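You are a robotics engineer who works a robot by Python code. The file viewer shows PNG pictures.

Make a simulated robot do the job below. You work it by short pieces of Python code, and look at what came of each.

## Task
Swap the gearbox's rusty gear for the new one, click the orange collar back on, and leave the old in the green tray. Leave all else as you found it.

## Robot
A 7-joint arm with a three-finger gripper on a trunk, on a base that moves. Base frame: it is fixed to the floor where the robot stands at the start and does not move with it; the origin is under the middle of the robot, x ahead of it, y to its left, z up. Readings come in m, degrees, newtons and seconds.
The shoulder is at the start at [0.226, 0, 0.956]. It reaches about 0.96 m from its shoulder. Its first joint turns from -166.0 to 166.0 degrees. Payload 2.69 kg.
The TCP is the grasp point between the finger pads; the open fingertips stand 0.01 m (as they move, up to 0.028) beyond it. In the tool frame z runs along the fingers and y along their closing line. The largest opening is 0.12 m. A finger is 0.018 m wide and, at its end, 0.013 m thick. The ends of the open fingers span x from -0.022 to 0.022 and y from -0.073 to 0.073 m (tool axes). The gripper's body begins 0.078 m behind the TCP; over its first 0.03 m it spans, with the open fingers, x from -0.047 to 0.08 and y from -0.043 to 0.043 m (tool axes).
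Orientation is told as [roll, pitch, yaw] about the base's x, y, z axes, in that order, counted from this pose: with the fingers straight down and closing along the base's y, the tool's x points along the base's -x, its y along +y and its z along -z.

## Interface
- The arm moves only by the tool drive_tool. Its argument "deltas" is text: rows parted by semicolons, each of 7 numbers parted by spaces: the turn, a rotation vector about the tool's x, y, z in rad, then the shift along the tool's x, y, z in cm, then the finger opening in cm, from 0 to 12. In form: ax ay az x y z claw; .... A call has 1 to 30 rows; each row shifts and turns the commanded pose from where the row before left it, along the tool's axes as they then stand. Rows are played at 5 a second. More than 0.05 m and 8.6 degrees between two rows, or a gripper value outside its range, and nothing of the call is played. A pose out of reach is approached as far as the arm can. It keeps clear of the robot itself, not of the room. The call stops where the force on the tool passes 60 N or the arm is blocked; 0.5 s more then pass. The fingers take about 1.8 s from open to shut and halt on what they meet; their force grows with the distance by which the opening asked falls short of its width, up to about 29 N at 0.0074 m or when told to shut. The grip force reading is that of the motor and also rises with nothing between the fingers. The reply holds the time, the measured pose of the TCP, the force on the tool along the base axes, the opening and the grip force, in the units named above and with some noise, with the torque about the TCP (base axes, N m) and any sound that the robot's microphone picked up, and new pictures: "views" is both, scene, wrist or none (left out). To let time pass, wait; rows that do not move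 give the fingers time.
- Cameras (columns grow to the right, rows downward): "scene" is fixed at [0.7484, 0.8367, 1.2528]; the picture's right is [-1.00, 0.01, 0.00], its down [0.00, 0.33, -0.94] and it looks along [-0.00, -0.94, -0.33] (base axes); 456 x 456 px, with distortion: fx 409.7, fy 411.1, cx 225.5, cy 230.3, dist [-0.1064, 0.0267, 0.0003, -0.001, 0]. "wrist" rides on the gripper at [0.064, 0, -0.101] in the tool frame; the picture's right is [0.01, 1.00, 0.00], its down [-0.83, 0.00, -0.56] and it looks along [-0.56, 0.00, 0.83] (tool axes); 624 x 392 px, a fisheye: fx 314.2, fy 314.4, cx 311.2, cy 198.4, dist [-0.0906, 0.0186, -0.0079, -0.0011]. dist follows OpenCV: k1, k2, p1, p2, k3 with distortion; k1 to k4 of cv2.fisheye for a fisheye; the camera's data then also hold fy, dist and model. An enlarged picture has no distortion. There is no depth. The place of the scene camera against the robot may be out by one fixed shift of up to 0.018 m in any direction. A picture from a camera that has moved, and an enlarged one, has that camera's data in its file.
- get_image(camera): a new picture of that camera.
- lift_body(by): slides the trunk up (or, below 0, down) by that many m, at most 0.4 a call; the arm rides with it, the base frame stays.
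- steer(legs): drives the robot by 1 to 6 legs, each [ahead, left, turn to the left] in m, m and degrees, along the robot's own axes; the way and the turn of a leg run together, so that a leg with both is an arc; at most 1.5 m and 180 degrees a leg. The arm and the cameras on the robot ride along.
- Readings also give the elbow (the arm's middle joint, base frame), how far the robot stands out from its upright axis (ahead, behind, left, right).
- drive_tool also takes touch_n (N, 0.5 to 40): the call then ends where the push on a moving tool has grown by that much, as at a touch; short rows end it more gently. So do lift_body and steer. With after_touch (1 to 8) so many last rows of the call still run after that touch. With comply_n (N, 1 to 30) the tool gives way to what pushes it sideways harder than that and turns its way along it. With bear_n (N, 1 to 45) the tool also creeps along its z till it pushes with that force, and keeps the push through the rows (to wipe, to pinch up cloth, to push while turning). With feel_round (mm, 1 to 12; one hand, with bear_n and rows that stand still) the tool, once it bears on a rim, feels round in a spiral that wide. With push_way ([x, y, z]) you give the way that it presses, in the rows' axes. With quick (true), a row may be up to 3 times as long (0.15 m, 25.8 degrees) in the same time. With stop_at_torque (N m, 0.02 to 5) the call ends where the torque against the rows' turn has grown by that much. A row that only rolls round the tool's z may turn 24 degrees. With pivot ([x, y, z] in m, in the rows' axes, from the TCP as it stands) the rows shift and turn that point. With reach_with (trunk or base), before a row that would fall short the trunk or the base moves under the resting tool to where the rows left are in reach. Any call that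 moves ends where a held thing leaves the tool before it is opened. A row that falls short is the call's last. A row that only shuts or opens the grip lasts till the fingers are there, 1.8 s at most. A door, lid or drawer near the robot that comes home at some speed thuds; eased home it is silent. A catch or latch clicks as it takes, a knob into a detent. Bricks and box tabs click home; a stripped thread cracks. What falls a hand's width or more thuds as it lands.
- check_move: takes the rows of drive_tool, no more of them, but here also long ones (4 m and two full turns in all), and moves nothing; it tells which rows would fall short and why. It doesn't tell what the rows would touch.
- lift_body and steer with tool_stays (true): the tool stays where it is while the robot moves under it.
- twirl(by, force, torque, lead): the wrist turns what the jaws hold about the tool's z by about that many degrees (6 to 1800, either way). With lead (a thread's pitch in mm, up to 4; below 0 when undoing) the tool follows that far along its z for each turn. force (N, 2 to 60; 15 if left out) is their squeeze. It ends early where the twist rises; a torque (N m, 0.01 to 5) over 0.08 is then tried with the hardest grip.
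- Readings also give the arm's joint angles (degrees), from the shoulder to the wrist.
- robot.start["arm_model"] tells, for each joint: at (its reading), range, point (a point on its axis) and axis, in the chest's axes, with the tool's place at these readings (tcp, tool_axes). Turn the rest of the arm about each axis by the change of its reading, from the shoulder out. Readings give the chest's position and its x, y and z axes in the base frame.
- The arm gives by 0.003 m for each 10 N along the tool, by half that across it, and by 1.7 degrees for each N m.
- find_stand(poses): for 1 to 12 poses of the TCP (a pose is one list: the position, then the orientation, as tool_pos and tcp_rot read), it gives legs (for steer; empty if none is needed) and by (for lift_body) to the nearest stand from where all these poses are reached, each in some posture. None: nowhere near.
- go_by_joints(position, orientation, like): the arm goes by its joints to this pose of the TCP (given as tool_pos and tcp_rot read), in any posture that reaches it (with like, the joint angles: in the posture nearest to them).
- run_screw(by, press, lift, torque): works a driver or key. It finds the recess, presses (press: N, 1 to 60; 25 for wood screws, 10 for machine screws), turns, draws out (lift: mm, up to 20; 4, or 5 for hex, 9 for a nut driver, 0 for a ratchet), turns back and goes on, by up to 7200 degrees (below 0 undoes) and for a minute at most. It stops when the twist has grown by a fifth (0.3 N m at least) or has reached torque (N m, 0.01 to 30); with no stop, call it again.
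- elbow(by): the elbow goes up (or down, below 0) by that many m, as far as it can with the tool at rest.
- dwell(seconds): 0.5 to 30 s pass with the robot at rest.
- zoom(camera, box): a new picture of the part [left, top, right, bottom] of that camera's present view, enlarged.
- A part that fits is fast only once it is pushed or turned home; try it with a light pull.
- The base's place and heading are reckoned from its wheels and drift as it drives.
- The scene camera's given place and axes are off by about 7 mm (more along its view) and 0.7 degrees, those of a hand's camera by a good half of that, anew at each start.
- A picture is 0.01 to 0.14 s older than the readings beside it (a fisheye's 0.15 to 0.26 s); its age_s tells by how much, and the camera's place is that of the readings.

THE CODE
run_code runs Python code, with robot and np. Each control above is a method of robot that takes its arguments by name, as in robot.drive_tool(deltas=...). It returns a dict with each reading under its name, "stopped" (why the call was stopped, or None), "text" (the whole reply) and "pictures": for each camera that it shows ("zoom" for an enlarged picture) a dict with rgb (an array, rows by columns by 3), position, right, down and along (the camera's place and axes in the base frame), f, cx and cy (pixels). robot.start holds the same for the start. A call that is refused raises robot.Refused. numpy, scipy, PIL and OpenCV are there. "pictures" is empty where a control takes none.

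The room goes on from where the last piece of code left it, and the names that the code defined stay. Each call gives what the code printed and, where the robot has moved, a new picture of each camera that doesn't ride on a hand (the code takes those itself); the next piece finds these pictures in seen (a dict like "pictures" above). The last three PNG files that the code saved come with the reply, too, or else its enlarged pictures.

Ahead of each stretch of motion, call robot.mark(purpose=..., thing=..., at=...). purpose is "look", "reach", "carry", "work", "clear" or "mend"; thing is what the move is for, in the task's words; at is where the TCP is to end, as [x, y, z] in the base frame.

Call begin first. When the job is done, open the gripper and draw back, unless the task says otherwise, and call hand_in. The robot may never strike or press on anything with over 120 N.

Request:
begin()

```text
The code runs in /workdir/runs/start0.
t: 0.0
tool_pos: [0.4654, 0.1759, 1.1203]
tcp_rot: [0.4, 0.0, -0.1]
force: [-0.3, 0.4, 0.4]
ft_torque: [0.02, 0.02, 0.01]
width: 0.1201
grasp_force: 0.0
joint angles: [34.2, 123.8, -45.2, 104.3, -40.8, 115.2, -83.8]
elbow: [0.476, -0.139, 1.1763]
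trunk travel left (down, up): [-0.533, 0.08]
robot x, y, heading: [-0.006, -0.0018, 0.1]
stands out: [0.548, 0.306, 0.306, 0.306]
chest position: [0.1265, -0.0004, 0.9559]
chest axes: [[1.0, 0.0, 0.0], [0.0, 1.0, 0.0], [0.0, 0.0, 1.0]]
at 0 s; pictures: scene
```

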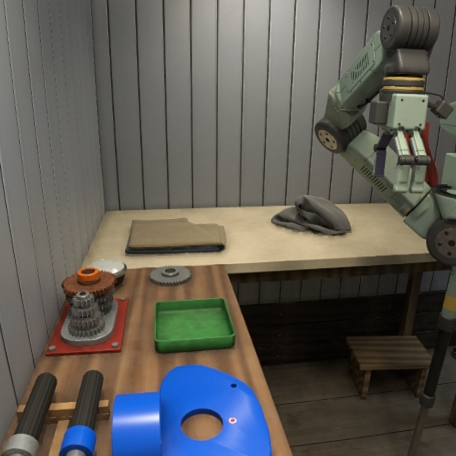

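```python
from PIL import Image
import cv2, json
print(robot.start.keys())
print(robot.start['arm_model'])
def save(p,name,scale=1):
    im=Image.fromarray(p['rgb'])
    if scale!=1: im=im.resize((int(im.width*scale),int(im.height*scale)),Image.LANCZOS)
    im.save(name)
def info(p): 
    return {k:(v if k!='rgb' else v.shape) for k,v in p.items()}
z=robot.zoom(camera='scene',box=[40,245,150,355]); Z1=z['pictures']['zoom']; print(info(Z1)); save(Z1,'z1.png')
z=robot.zoom(camera='scene',box=[135,250,245,360]); Z2=z['pictures']['zoom']; save(Z2,'z2.png')
w=robot.get_image(camera='wrist'); W0=w['pictures']['wrist']; print(info(W0)); save(W0,'w0.png')
S0=robot.start['pictures']['scene']; print(info(S0))
```

```text
dict_keys(['stopped', 'text', 't', 'tool_pos', 'tcp_rot', 'force', 'ft_torque', 'width', 'grasp_force', 'joint angles', 'elbow', 'trunk travel left (down, up)', 'robot x, y, heading', 'stands out', 'chest position', 'chest axes', 'pictures', 'arm_model'])
{'at': [34.21, 123.76, -45.19, 104.31, -40.83, 115.16, -83.85], 'range': [[-164.0, 164.0], [-66.0, 124.0], [-147.0, 147.0], [2.0, 147.0], [-164.0, 164.0], [-115.0, 115.0], [-172.0, 172.0]], 'point': [[0.1, 0.0, 0.1], [0.1, 0.0, 0.0], [0.1743, -0.0505, 0.06], [0.3502, -0.1398, 0.2207], [0.3631, -0.0454, 0.2944], [0.3393, 0.1743, 0.3998], [0.3393, 0.1747, 0.3298]], 'axis': [[0.0, 0.0, -1.0], [-0.5622, -0.827, 0.0], [0.6875, -0.4674, 0.5557], [-0.7223, -0.3612, 0.5898], [-0.0972, 0.8974, 0.4304], [-0.9942, -0.1075, -0.0004], [-0.0002, 0.0058, -1.0]], 'slides': [False, False, False, False, False, False, False], 'tcp': [0.3393, 0.1757, 0.1644], 'tool_axes': [[-1.0, -0.0004, 0.0002], [-0.0004, 1.0, 0.0058], [-0.0002, 0.0058, -1.0]]}
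{'position': array([0.7484, 0.8367, 1.2528]), 'right': array([-1.    ,  0.0052,  0.    ]), 'down': array([ 0.0017,  0.3294, -0.9442]), 'along': array([-0.0049, -0.9442, -0.3294]), 'f': 1619.3, 'cx': 755.2, 'cy': -54.1, 'age_s': 0.018, 'rgb': (456, 456, 3)}
{'position': array([0.4009, 0.1735, 1.2221]), 'right': array([-0.0064,  1.    ,  0.0054]), 'down': array([0.8315, 0.0023, 0.5555]), 'along': array([ 0.5554,  0.008 , -0.8315]), 'f': 314.2, 'cx': 311.2, 'cy': 198.4, 'fy': 314.4, 'dist': array([-0.0906,  0.0186, -0.0079, -0.0011]), 'model': 'fisheye', 'age_s': 0.177, 'rgb': (392, 624, 3)}
{'position': array([0.7484, 0.8367, 1.2528]), 'right': array([-1.    ,  0.0052,  0.    ]), 'down': array([ 0.0017,  0.3294, -0.9442]), 'along': array([-0.0049, -0.9442, -0.3294]), 'f': 409.7, 'cx': 225.5, 'cy': 230.3, 'fy': 411.1, 'dist': array([-0.1064,  0.0267,  0.0003, -0.001 ,  0.    ]), 'model': 'radial', 'age_s': 0.018, 'rgb': (456, 456, 3)}
at 0 s; pictures: z1.png, z2.png, w0.png
```

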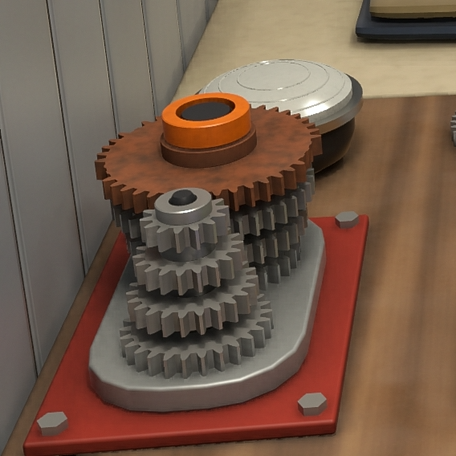

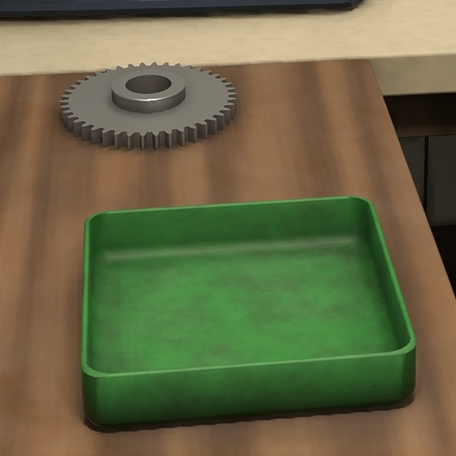

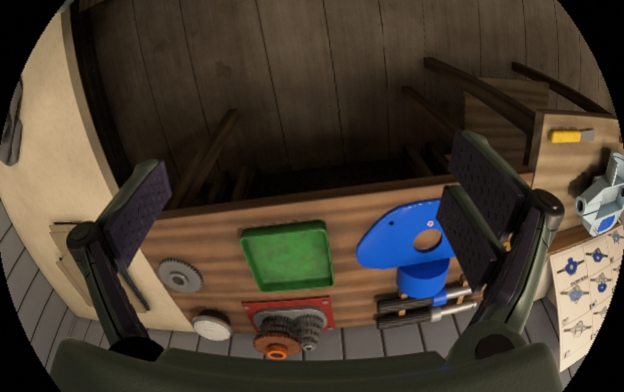

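```python
z=robot.zoom(camera='wrist',box=[235,280,345,370]); Z3=z['pictures']['zoom']; print(info(Z3)); save(Z3,'z3.png')
z=robot.zoom(camera='wrist',box=[145,210,345,350]); Z4=z['pictures']['zoom']; print(info(Z4)); save(Z4,'z4.png')
z=robot.zoom(camera='scene',box=[55,255,125,325]); Z5=z['pictures']['zoom']; print(info(Z5)); save(Z5,'z5.png',2)
```

```text
{'position': array([0.4009, 0.1735, 1.2221]), 'right': array([-0.0064,  1.    ,  0.0054]), 'down': array([0.8315, 0.0023, 0.5555]), 'along': array([ 0.5554,  0.008 , -0.8315]), 'f': 1511.4, 'cx': 435.4, 'cy': -380.4, 'age_s': 0.177, 'rgb': (624, 624, 3)}
{'position': array([0.4009, 0.1735, 1.2221]), 'right': array([-0.0064,  1.    ,  0.0054]), 'down': array([0.8315, 0.0023, 0.5555]), 'along': array([ 0.5554,  0.008 , -0.8315]), 'f': 770.2, 'cx': 531.0, 'cy': 55.4, 'age_s': 0.177, 'rgb': (624, 624, 3)}
{'position': array([0.7484, 0.8367, 1.2528]), 'right': array([-1.    ,  0.0052,  0.    ]), 'down': array([ 0.0017,  0.3294, -0.9442]), 'along': array([-0.0049, -0.9442, -0.3294]), 'f': 2550.4, 'cx': 1085.5, 'cy': -149.8, 'age_s': 0.018, 'rgb': (456, 456, 3)}
at 0 s; pictures: z3.png, z4.png, z5.png
```

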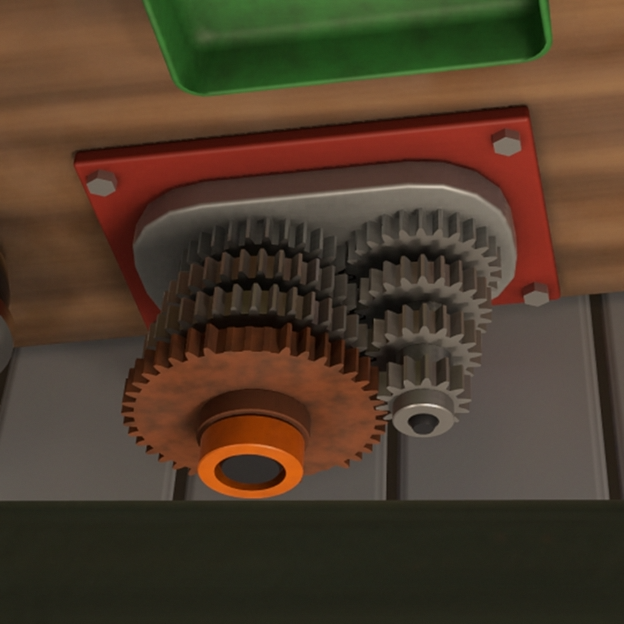

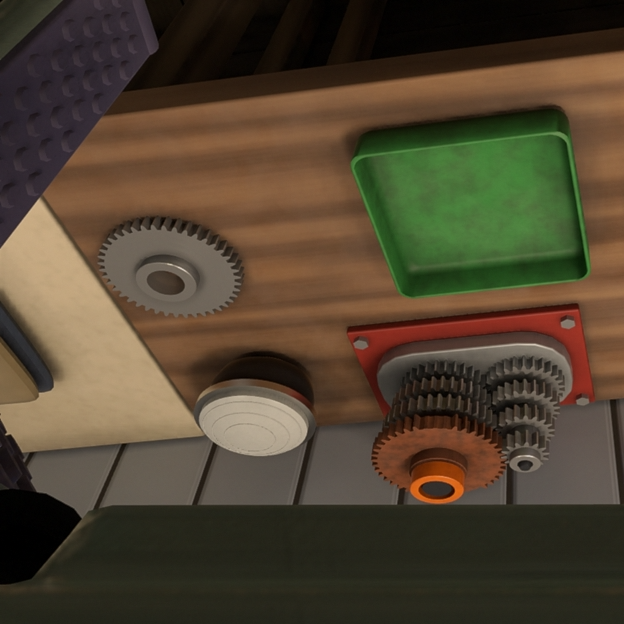

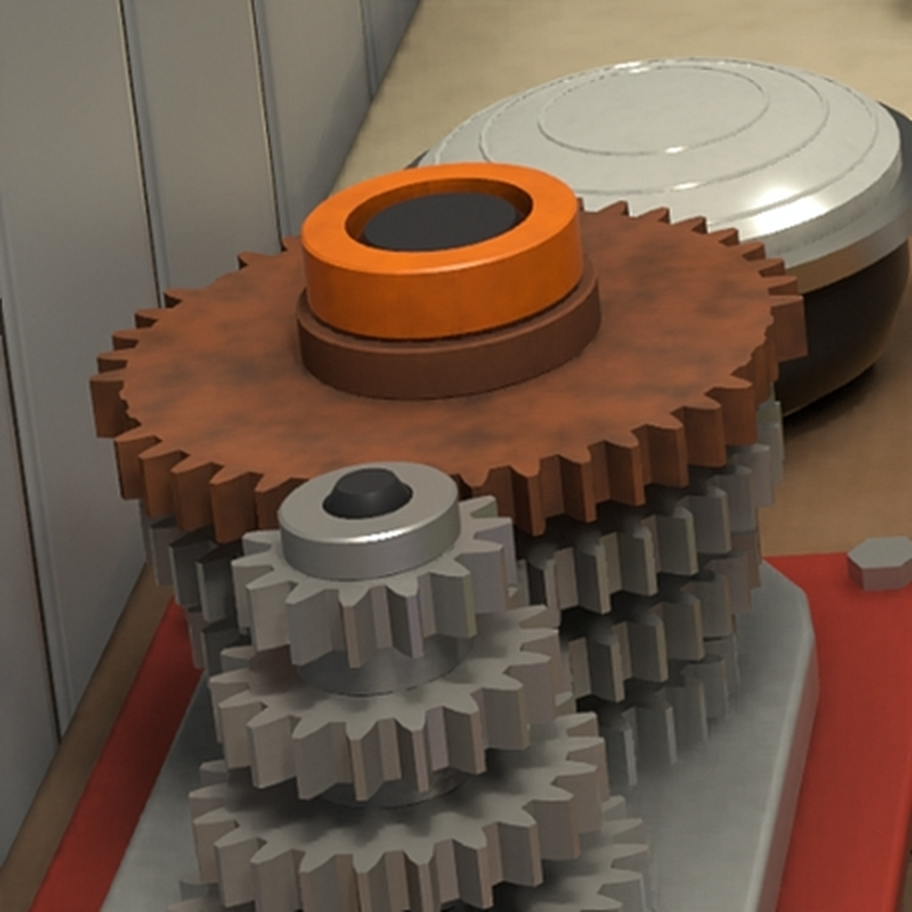

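```python
def ray(p,u,v):
    fx=p['f']; fy=p.get('fy',fx)
    K=np.array([[fx,0,p['cx']],[0,fy,p['cy']],[0,0,1.]])
    pt=np.array([[[u,v]]],float)
    m=p.get('model')
    if m=='fisheye': n=cv2.fisheye.undistortPoints(pt,K,np.array(p['dist'],float))[0,0]
    elif m=='radial': n=cv2.undistortPoints(pt,K,np.array(p['dist'],float))[0,0]
    else: n=np.array([(u-p['cx'])/fx,(v-p['cy'])/fy])
    d=n[0]*np.array(p['right'])+n[1]*np.array(p['down'])+np.array(p['along'])
    return np.array(p['position'],float),d/np.linalg.norm(d)
def proj(p,X):
    X=np.atleast_2d(X)-np.array(p['position'])
    R=np.array([p['right'],p['down'],p['along']]); c=X@np.linalg.inv(R)
    fx=p['f']; fy=p.get('fy',fx); m=p.get('model')
    K=np.array([[fx,0,p['cx']],[0,fy,p['cy']],[0,0,1.]])
    if m=='fisheye': return cv2.fisheye.projectPoints(c.reshape(-1,1,3),np.zeros(3),np.zeros(3),K,np.array(p['dist'],float))[0].reshape(-1,2)
    if m=='radial': return cv2.projectPoints(c.reshape(-1,1,3),np.zeros(3),np.zeros(3),K,np.array(p['dist'],float))[0].reshape(-1,2)
    return np.c_[fx*c[:,0]/c[:,2]+p['cx'],fy*c[:,1]/c[:,2]+p['cy']]
def tri(*rs):
    A=np.zeros((3,3));b=np.zeros(3)
    for o,d in rs:
        M=np.eye(3)-np.outer(d,d);A+=M;b+=M@o
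    X=np.linalg.solve(A,b)
    return X,[float(np.linalg.norm(np.cross(X-o,d))) for o,d in rs]
def onz(p,u,v,z):
    o,d=ray(p,u,v); return o+d*(z-o[2])/d[2]
np.set_printoptions(precision=4,suppress=True)
print('collar top',tri(ray(Z5,220,107),ray(Z3,251,470)))
print('pinion top',tri(ray(Z5,184,241),ray(Z3,423,426)))
print('bolt near -x +y',tri(ray(Z1,313,400),ray(Z3,507,145)))
print('bolt +x +y',tri(ray(Z1,52,420),ray(Z3,536,297)))
print('bolt -x -y',tri(ray(Z1,347,216),ray(Z3,101,185)))
print('new gear hub top',tri(ray(Z2,149,85),ray(Z4,166,282)))
print('tray corner -x+y',tri(ray(Z2,413,347),ray(Z4,568,133)))
print('tray corner +x+y',tri(ray(Z2,85,372),ray(Z4,588,276)))
print('tray corner +x-y',tri(ray(Z2,87,215),ray(Z4,404,294)))
print('tray corner -x-y',tri(ray(Z2,368,199),ray(Z4,354,160)))
```

```text
collar top (array([1.016 , 0.1055, 0.9114]), [0.001348092682330602, 0.0013480926823301737])
pinion top (array([1.006 , 0.1736, 0.9   ]), [0.0018366637010245317, 0.0018366637010244343])
bolt near -x +y (array([0.945 , 0.2089, 0.8134]), [0.0022373198864126683, 0.0022373198864123985])
bolt +x +y (array([1.0562, 0.2258, 0.8143]), [0.0030654242876012655, 0.0030654242876009524])
bolt -x -y (array([0.9711, 0.0338, 0.8128]), [0.0010528032093798513, 0.001052803209379638])
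new gear hub top (array([ 0.8837, -0.1062,  0.8174]), [0.0012978871581486048, 0.00129788715814847])
tray corner -x+y (array([0.7268, 0.2012, 0.8296]), [0.00210799239302873, 0.0021079923930287224])
tray corner +x+y (array([0.8682, 0.221 , 0.8297]), [0.002927645761567795, 0.002927645761567708])
tray corner +x-y (array([0.8905, 0.0791, 0.8274]), [0.001980928097801775, 0.0019809280978018958])
tray corner -x-y (array([0.7487, 0.0586, 0.8276]), [0.0009166998877455558, 0.000916699887745554])
at 0 s; pictures: none, as the robot has not moved
```

```python
S=robot.get_image(camera='scene')['pictures']['scene']; save(S,'s.png',2)
for nm,uv in dict(bench_front_far=(224,265),bench_front_near=(292,455),side_front_a=(228,264),side_front_b=(430,253),bench_back=(75,275),bench_back2=(5,440)).items(): print(nm,onz(S,*uv,0.803))
for nm,uv in dict(side1=(112,180),side2=(75,80),side3=(66,20),bench1=(170,217),bench2=(450,182)).items(): print(nm,onz(W0,*uv,0.803))
poses=[[1.016,0.1055,0.92,0,0,0],[1.016,0.1055,1.0,0,0,0],[0.884,-0.106,0.825,0,0,0],[0.81,0.14,0.83,0,0,0],[0.87,0.0,0.82,0,0,0]]
r=robot.find_stand(poses=poses); print(r['text'])
save(W0,'w0.png',2)
```

```text
bench_front_far [ 0.7472 -0.1707  0.803 ]
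bench_front_near [0.6586 0.4423 0.803 ]
side_front_a [ 0.7364 -0.1773  0.803 ]
side_front_b [ 0.1396 -0.2473  0.803 ]
bench_back [ 1.1301 -0.1072  0.803 ]
bench_back2 [1.0511 0.4237 0.803 ]
side1 [ 0.6407 -0.1935  0.803 ]
side2 [ 0.4348 -0.2343  0.803 ]
side3 [ 0.309  -0.2515  0.803 ]
bench1 [ 0.7226 -0.0814  0.803 ]
bench2 [0.6468 0.4127 0.803 ]
legs: [[0.3, 0.0, 0.0]]
by: 0.0
at 0 s; pictures: scene, s.png, w0.png
```

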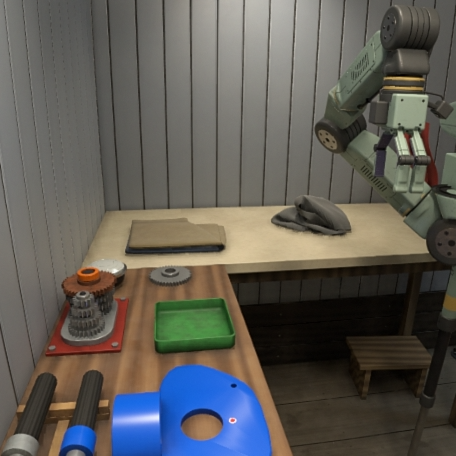

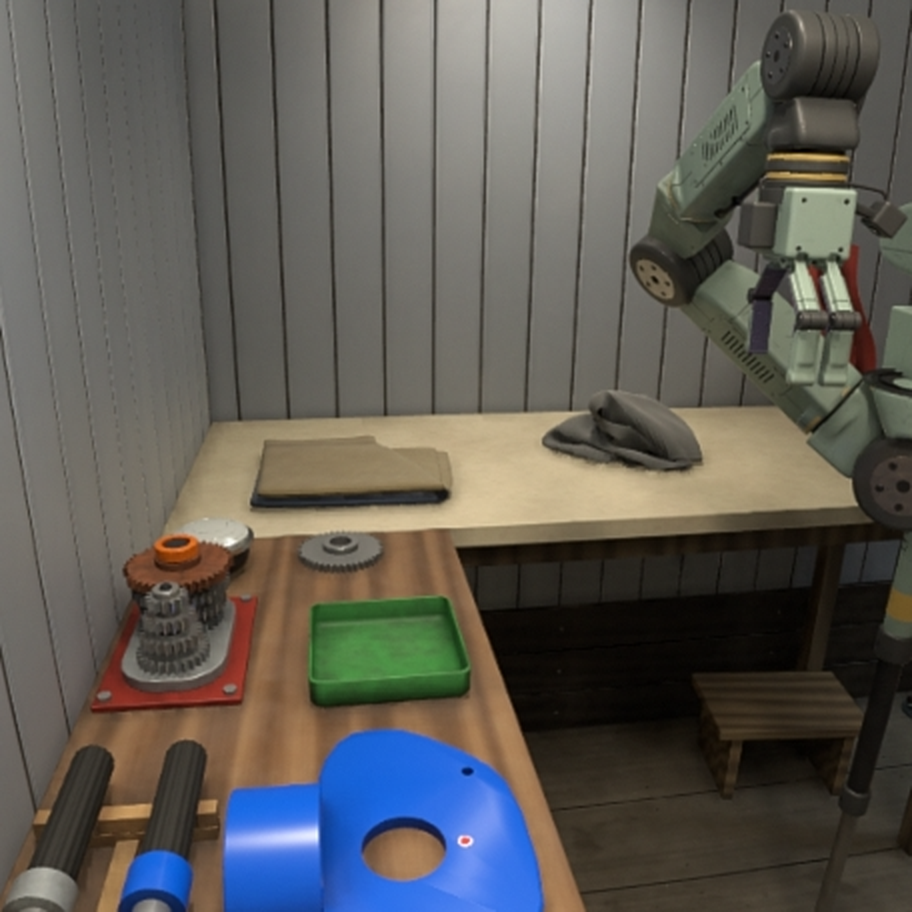

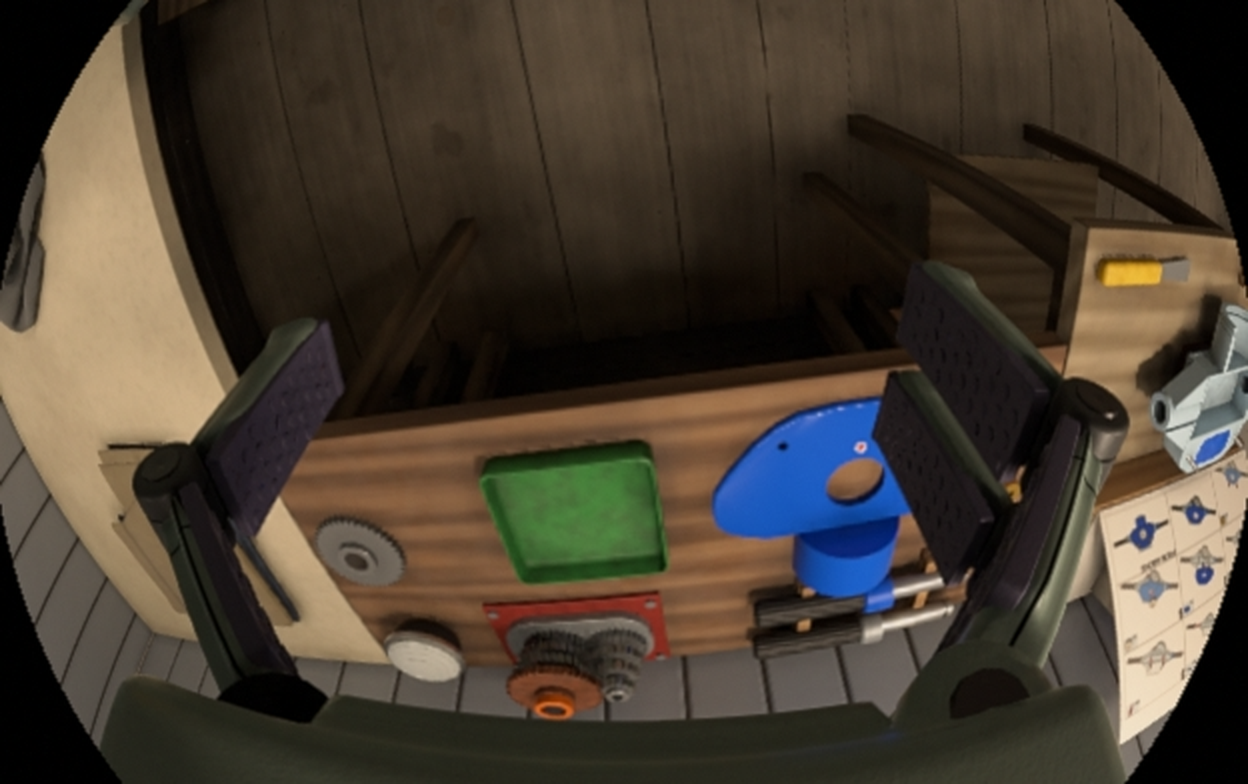

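```python
robot.mark(purpose='reach',thing='orange collar',at=[0.765,0.236,1.12])
r=robot.steer(legs=[[0.30,0.06,0]]); print(r['text']); last=r
W1=robot.get_image(camera='wrist')['pictures']['wrist']; print(info(W1)); save(W1,'w1.png',2)
```

```text
t: 2.3
tool_pos: [0.7675, 0.2348, 1.1192]
tcp_rot: [0.3, 0.0, 0.2]
force: [-0.1, -0.1, 0.2]
ft_torque: [-0.01, 0.0, 0.02]
width: 0.1201
grasp_force: 0.0
joint angles: [34.2, 123.8, -45.2, 104.3, -40.8, 115.2, -83.8]
elbow: [0.7802, -0.0784, 1.1755]
trunk travel left (down, up): [-0.533, 0.08]
robot x, y, heading: [0.3067, 0.0584, 0.4]
stands out: [0.549, 0.306, 0.306, 0.306]
chest position: [0.4299, 0.0591, 0.9543]
chest axes: [[1.0, 0.0029, -0.0002], [-0.0029, 1.0, 0.0], [0.0002, 0.0, 1.0]]
{'position': array([0.7045, 0.2338, 1.2219]), 'right': array([-0.0078,  1.    ,  0.0051]), 'down': array([0.8318, 0.0037, 0.555 ]), 'along': array([ 0.5549,  0.0085, -0.8318]), 'f': 314.2, 'cx': 311.2, 'cy': 198.4, 'fy': 314.4, 'dist': array([-0.0906,  0.0186, -0.0079, -0.0011]), 'model': 'fisheye', 'age_s': 0.187, 'rgb': (392, 624, 3)}
at 2 s; pictures: scene, w1.png
```

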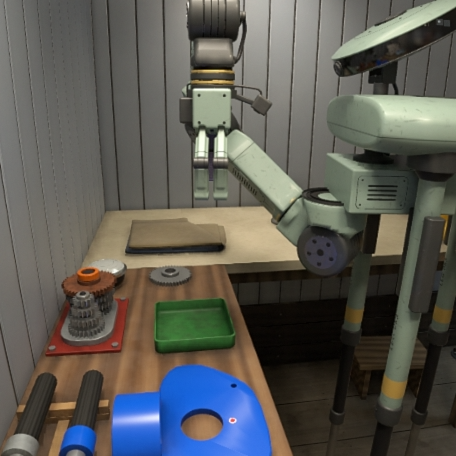

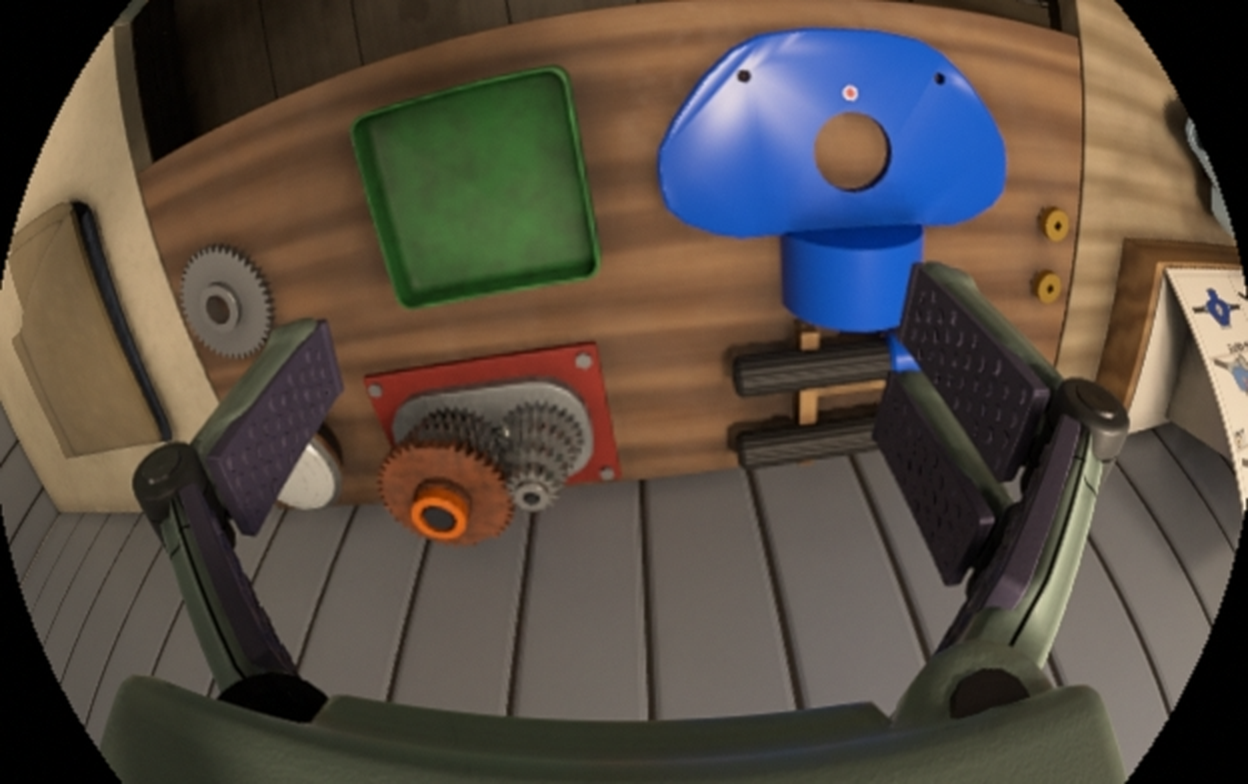

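```python
def zoom(cam,box,name=None,scale=1):
    p=robot.zoom(camera=cam,box=[int(round(b)) for b in box])['pictures']['zoom']
    if name: save(p,name,scale)
    return p
Z6=zoom('wrist',[175,160,315,280],'z6.png',1.5); print(info(Z6))
Z7=zoom('wrist',[75,115,150,190],'z7.png',1.5); print(info(Z7))
Z8=zoom('scene',[160,85,280,205],'z8.png',2); print(info(Z8))
```

```text
{'position': array([0.7045, 0.2338, 1.2219]), 'right': array([-0.0078,  1.    ,  0.0051]), 'down': array([0.8318, 0.0037, 0.555 ]), 'along': array([ 0.5549,  0.0085, -0.8318]), 'f': 1247.1, 'cx': 608.4, 'cy': 213.0, 'age_s': 0.187, 'rgb': (624, 624, 3)}
{'position': array([0.7045, 0.2338, 1.2219]), 'right': array([-0.0078,  1.    ,  0.0051]), 'down': array([0.8318, 0.0037, 0.555 ]), 'along': array([ 0.5549,  0.0085, -0.8318]), 'f': 1283.5, 'cx': 1368.4, 'cy': 572.6, 'age_s': 0.187, 'rgb': (624, 624, 3)}
{'position': array([0.7484, 0.8367, 1.2528]), 'right': array([-1.    ,  0.0052,  0.    ]), 'down': array([ 0.0017,  0.3294, -0.9442]), 'along': array([-0.0049, -0.9442, -0.3294]), 'f': 1532.8, 'cx': 248.6, 'cy': 550.3, 'age_s': 0.028, 'rgb': (456, 456, 3)}
at 2 s; pictures: z6.png, z7.png, z8.png
```

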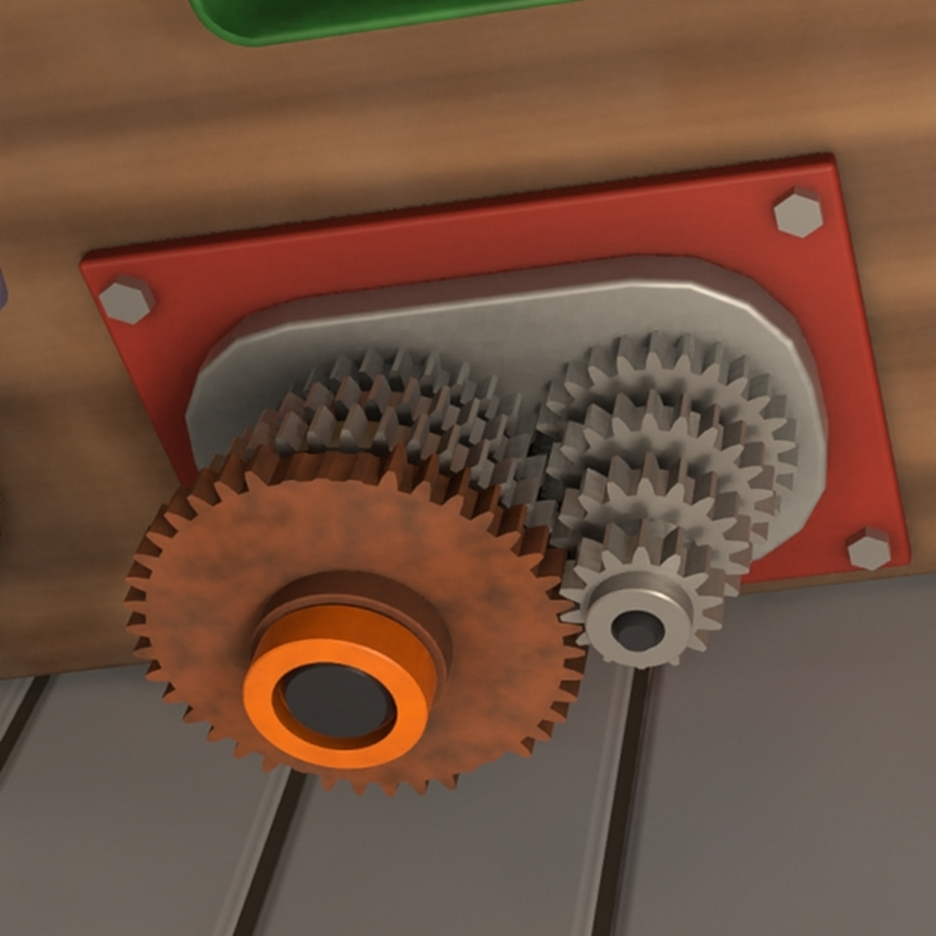

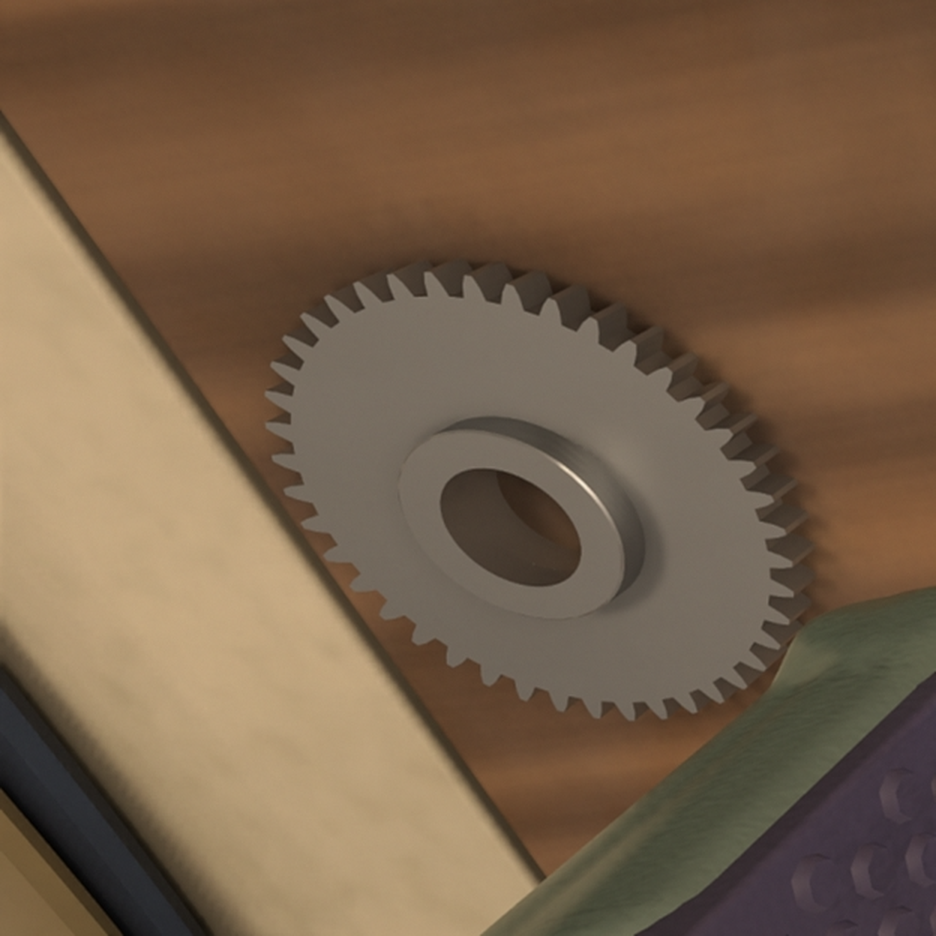

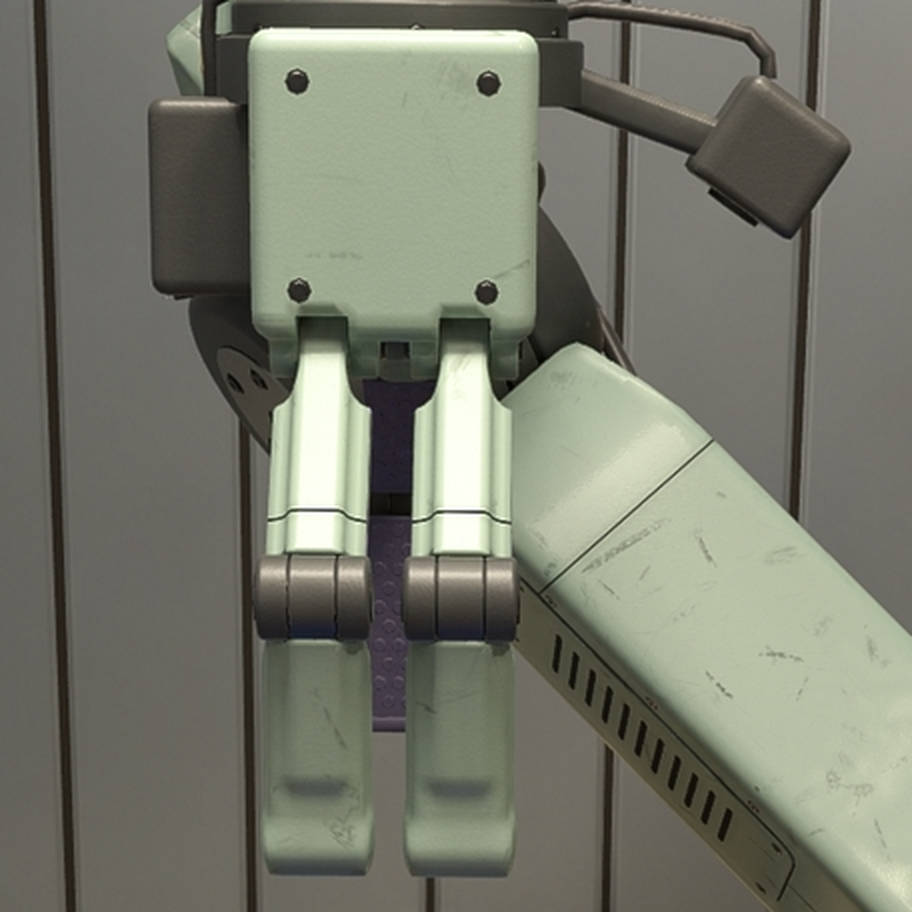

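```python
from scipy.spatial.transform import Rotation as Rot, Slerp
print('collar top',tri(ray(Z5,220,107),ray(Z3,251,470),ray(Z6,336/1.5,703/1.5)), tri(ray(Z3,251,470),ray(Z6,336/1.5,703/1.5)),tri(ray(Z5,220,107),ray(Z6,336/1.5,703/1.5)))
print('hub top',tri(ray(Z2,149,85),ray(Z4,166,282),ray(Z7,511/1.5,526/1.5)),tri(ray(Z4,166,282),ray(Z7,511/1.5,526/1.5)))
print('bolt',tri(ray(Z1,313,400),ray(Z3,507,145),ray(Z6,798/1.5,215/1.5)),tri(ray(Z3,507,145),ray(Z6,798/1.5,215/1.5)))
g=robot.get_image(camera='wrist'); print(g.keys()); print(g['text'])
for i in range(4):
    p=robot.get_image(camera='wrist')['pictures']['wrist']; print(p['position'],p['along'],p['right'])
R0=np.diag([-1.,1,-1])
def Rof(rpy): return Rot.from_euler('xyz',rpy,degrees=True).as_matrix()@R0
def rpy_of(R): return Rot.from_matrix(R@R0).as_euler('xyz',degrees=True)
print(Rof(robot.start['tcp_rot']).T)
```

```text
collar top (array([1.0166, 0.1053, 0.9117]), [0.0009065284162626536, 0.001877634089963368, 0.0011304631256589127]) (array([1.0214, 0.1044, 0.9078]), [0.0010077232442181248, 0.0010077232442181562]) (array([1.0166, 0.1055, 0.913 ]), [0.00024712116478036746, 0.0002471211647807666])
hub top (array([ 0.8845, -0.1078,  0.8174]), [0.002226600496321813, 0.0010754131784455156, 0.0020546699999920513]) (array([ 0.8843, -0.1072,  0.8194]), [0.0011310490724983089, 0.001131049072498477])
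bolt (array([0.9451, 0.2088, 0.8134]), [0.0021463574832186636, 0.002329943850026635, 0.0001948745073904648]) (array([0.9478, 0.2092, 0.8089]), [0.0007351687485524877, 0.0007351687485525619])
dict_keys(['stopped', 'text', 'taken', 'pictures'])
taken
[0.7045 0.2338 1.2219] [ 0.5549  0.0085 -0.8318] [-0.0078  1.      0.0051]
[0.7045 0.2338 1.2219] [ 0.5549  0.0085 -0.8318] [-0.0078  1.      0.0051]
[0.7045 0.2338 1.2219] [ 0.5549  0.0085 -0.8318] [-0.0078  1.      0.0051]
[0.7045 0.2338 1.2219] [ 0.5549  0.0085 -0.8318] [-0.0078  1.      0.0051]
[[-1.      0.0017  0.    ]
 [ 0.0017  1.      0.007 ]
 [ 0.      0.007  -1.    ]]
at 2 s; pictures: none, as the robot has not moved
```

```python
LOG=[]
def camR(p):
    M=np.array([p['right'],p['down'],p['along']]).T
    U,_,V=np.linalg.svd(M); return U@V
def note(r):
    global last,Wc
    last=r
    Wc=robot.get_image(camera='wrist')['pictures']['wrist']
    LOG.append((np.array(r['tool_pos']),Rof(r['tcp_rot']),np.array(Wc['position']),camR(Wc)))
LOG.append((np.array(robot.start['tool_pos']),Rof(robot.start['tcp_rot']),np.array(W0['position']),camR(W0)))
note(last)
def handeye():
    Rct=Rot.from_matrix([Rc.T@Rt for pt,Rt,pc,Rc in LOG]).mean().as_matrix()
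    t=np.mean([Rc.T@(pt-pc) for pt,Rt,pc,Rc in LOG],0)
    return Rct,t
# fixed hand-eye (nominal), so that poses stay comparable
RCT=camR(W0).T@np.array(robot.start['arm_model']['tool_axes']).T
TC=np.array([0.064,0,-0.101])
def toolpose(p=None):
    p=p or Wc
    R=camR(p)@RCT; return np.array(p['position'])-R@TC,R
print(toolpose(W0)[0],robot.start['tool_pos'],toolpose()[0],last['tool_pos'],rpy_of(toolpose()[1]))
def rows_from(poses,p0,R0_):
    rows=[];p,R=p0,R0_
    for q,Q,w in poses:
        rv=Rot.from_matrix(R.T@Q).as_rotvec(); d=R.T@(q-p)*100
        rows.append(' '.join(f'{x:.5f}' for x in [*rv,*d])+f' {w:.3f}'); p,R=q,Q
    return '; '.join(rows)
def plan(p0,Ra,pts,Rb,w0,w1,speed=0.18,n=None,rnd=0.04):
    P=[np.array(p0,float)]+[np.array(x,float) for x in pts]
    dense=[P[0]]
    for i in range(1,len(P)-1):
        a,b,c=P[i-1],P[i],P[i+1]
        ra=min(rnd,np.linalg.norm(a-b)*0.5); rc=min(rnd,np.linalg.norm(c-b)*0.5)
        s=b+(a-b)/np.linalg.norm(a-b)*ra; e=b+(c-b)/np.linalg.norm(c-b)*rc
        for t in np.linspace(0,1,12): dense.append((1-t)**2*s+2*t*(1-t)*b+t*t*e)
    dense.append(P[-1]); dense=np.array(dense)
    L=np.r_[0,np.cumsum(np.linalg.norm(np.diff(dense,axis=0),axis=1)+1e-12)]
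    ang=np.degrees(Rot.from_matrix(Ra.T@Rb).magnitude())
    if n is None: n=int(min(30,max(3,np.ceil(L[-1]*1.5/(speed*0.2)),np.ceil(ang*1.5/7.5))))
    sl=Slerp([0,1],Rot.from_matrix([Ra,Rb])); out=[]
    for k in range(1,n+1):
        t=k/n; s=3*t*t-2*t**3
        out.append((np.array([np.interp(s*L[-1],L,dense[:,j]) for j in range(3)]),sl(min(s,1)).as_matrix(),w1 if w0 is None else w0+(w1-w0)*min(1,t*1.5)))
    return out
def show(r):
    p,R=toolpose()
    print('stopped',r['stopped'],'| t',r['t'],'| pos',r['tool_pos'],'cam-pos',p,'rpy',rpy_of(R).round(2),'| F',r['force'],'T',r['ft_torque'],'| w',r['width'],'gf',r['grasp_force'],'| q',r['joint angles'])
    std={'stopped','text','t','tool_pos','tcp_rot','force','ft_torque','width','grasp_force','joint angles','elbow','trunk travel left (down, up)','robot x, y, heading','stands out','chest position','chest axes','pictures'}
    for k in r:
        if k not in std: print('   ',k,':',r[k])
def move(pts,yaw,w,w0=None,speed=0.18,n=None,rnd=0.04,check=False,rpy=None,**kw):
    p,R=toolpose()
    pts=np.atleast_2d(pts)
    d=rows_from(plan(p,R,pts,Rof(rpy if rpy is not None else [0,0,yaw]),w0,w,speed,n,rnd),p,R)
    if check:
        print(robot.check_move(deltas=d)['text']); return
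    r=robot.drive_tool(deltas=d,**kw); note(r); show(r); return r
move([[1.0,0.112,1.05],[1.016,0.105,0.99]],9,6.5,12,check=True)
```

```text
[0.4649 0.1741 1.1211] [0.4654, 0.1759, 1.1203] [0.7684 0.2345 1.1209] [0.7675, 0.2348, 1.1192] [0.3133 0.0445 0.1045]
every row is in reach
at 2 s; pictures: scene
```

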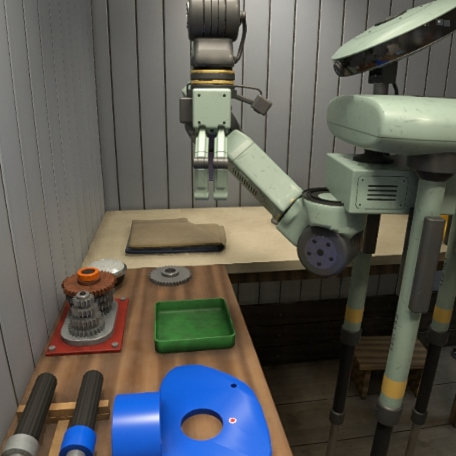

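```python
robot.mark(purpose='reach',thing='orange collar',at=[1.014,0.105,0.985])
move([[0.995,0.114,1.05],[1.014,0.105,0.985]],9,6.0,12,speed=0.22)
W2=Wc; save(W2,'w2.png',2)
Z9=zoom('scene',[40,200,150,310],'z9.png',2)
```

```text
stopped None | t 5.1 | pos [1.0146, 0.108, 0.9846] cam-pos [1.0139 0.1067 0.985 ] rpy [-0.1   0.13  9.18] | F [-0.3, 0.0, -0.1] T [-0.01, -0.03, 0.03] | w 0.0595 gf 0.1 | q [44.4, 110.9, -70.2, 91.3, -67.5, 108.1, -134.8]
    joints allow a turn about the tool's z of : [310.0, -40.0]
at 5 s; pictures: scene, w2.png, z9.png
```

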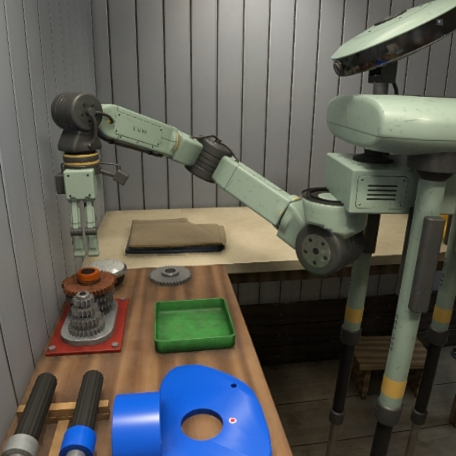

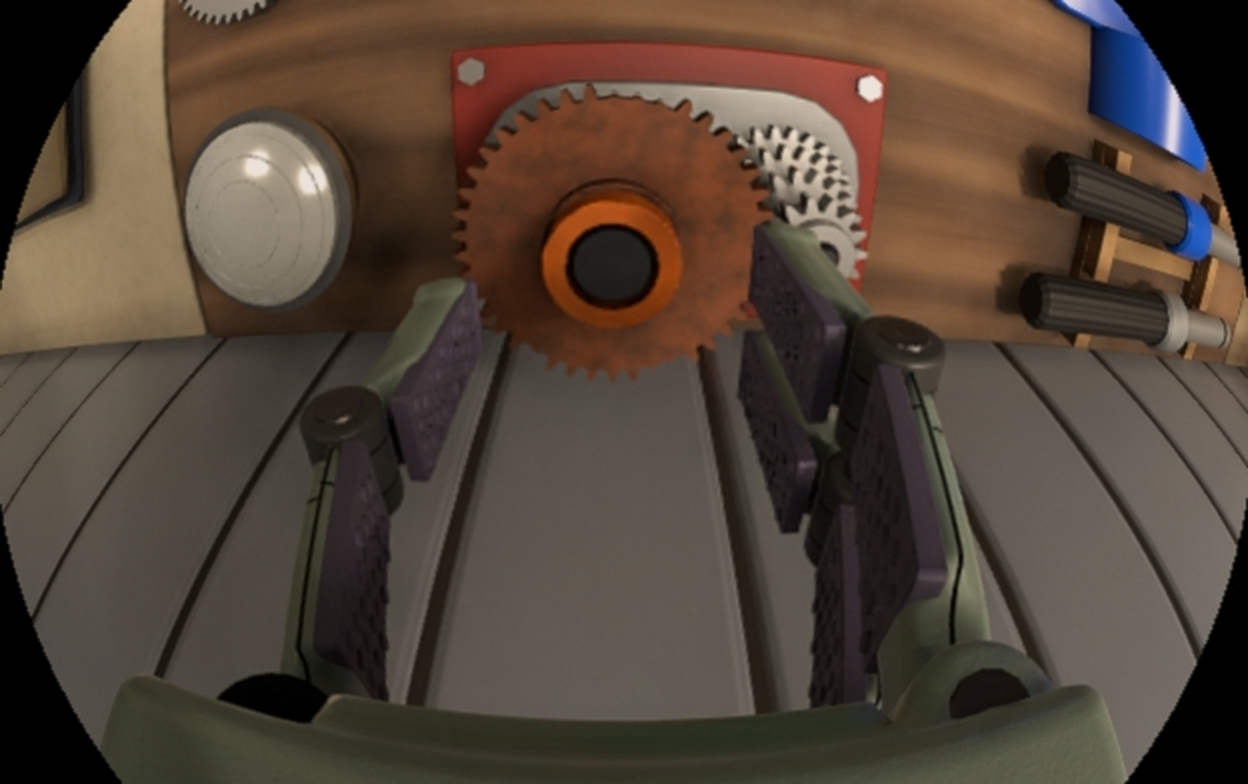

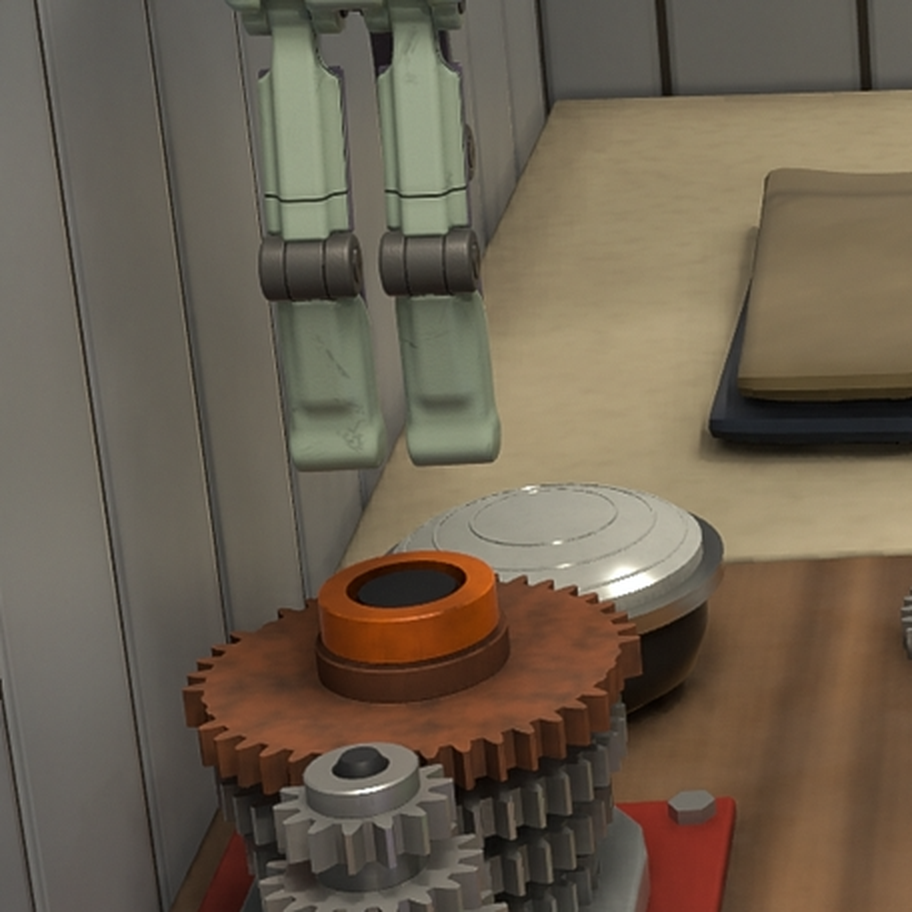

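```python
Z10=zoom('wrist',[200,30,440,230],'z10.png',2); print(info(Z10))
Z11=zoom('wrist',[255,80,355,180],'z11.png',1.5); print(info(Z11))
Z12=zoom('wrist',[180,90,460,290],'z12.png',2); print(info(Z12))
```

```text
{'position': array([0.9509, 0.0967, 1.0861]), 'right': array([-0.1654,  0.9862, -0.0021]), 'down': array([0.821 , 0.1389, 0.5537]), 'along': array([ 0.5464,  0.0898, -0.8327]), 'f': 657.2, 'cx': 285.0, 'cy': 497.4, 'age_s': 0.194, 'rgb': (624, 624, 3)}
{'position': array([0.9509, 0.0967, 1.0861]), 'right': array([-0.1654,  0.9862, -0.0021]), 'down': array([0.821 , 0.1389, 0.5537]), 'along': array([ 0.5464,  0.0898, -0.8327]), 'f': 1789.5, 'cx': 350.8, 'cy': 728.8, 'age_s': 0.194, 'rgb': (624, 624, 3)}
{'position': array([0.9509, 0.0967, 1.0861]), 'right': array([-0.1654,  0.9862, -0.0021]), 'down': array([0.821 , 0.1389, 0.5537]), 'along': array([ 0.5464,  0.0898, -0.8327]), 'f': 601.2, 'cx': 288.0, 'cy': 332.6, 'age_s': 0.194, 'rgb': (624, 624, 3)}
at 5 s; pictures: z10.png, z11.png, z12.png
```

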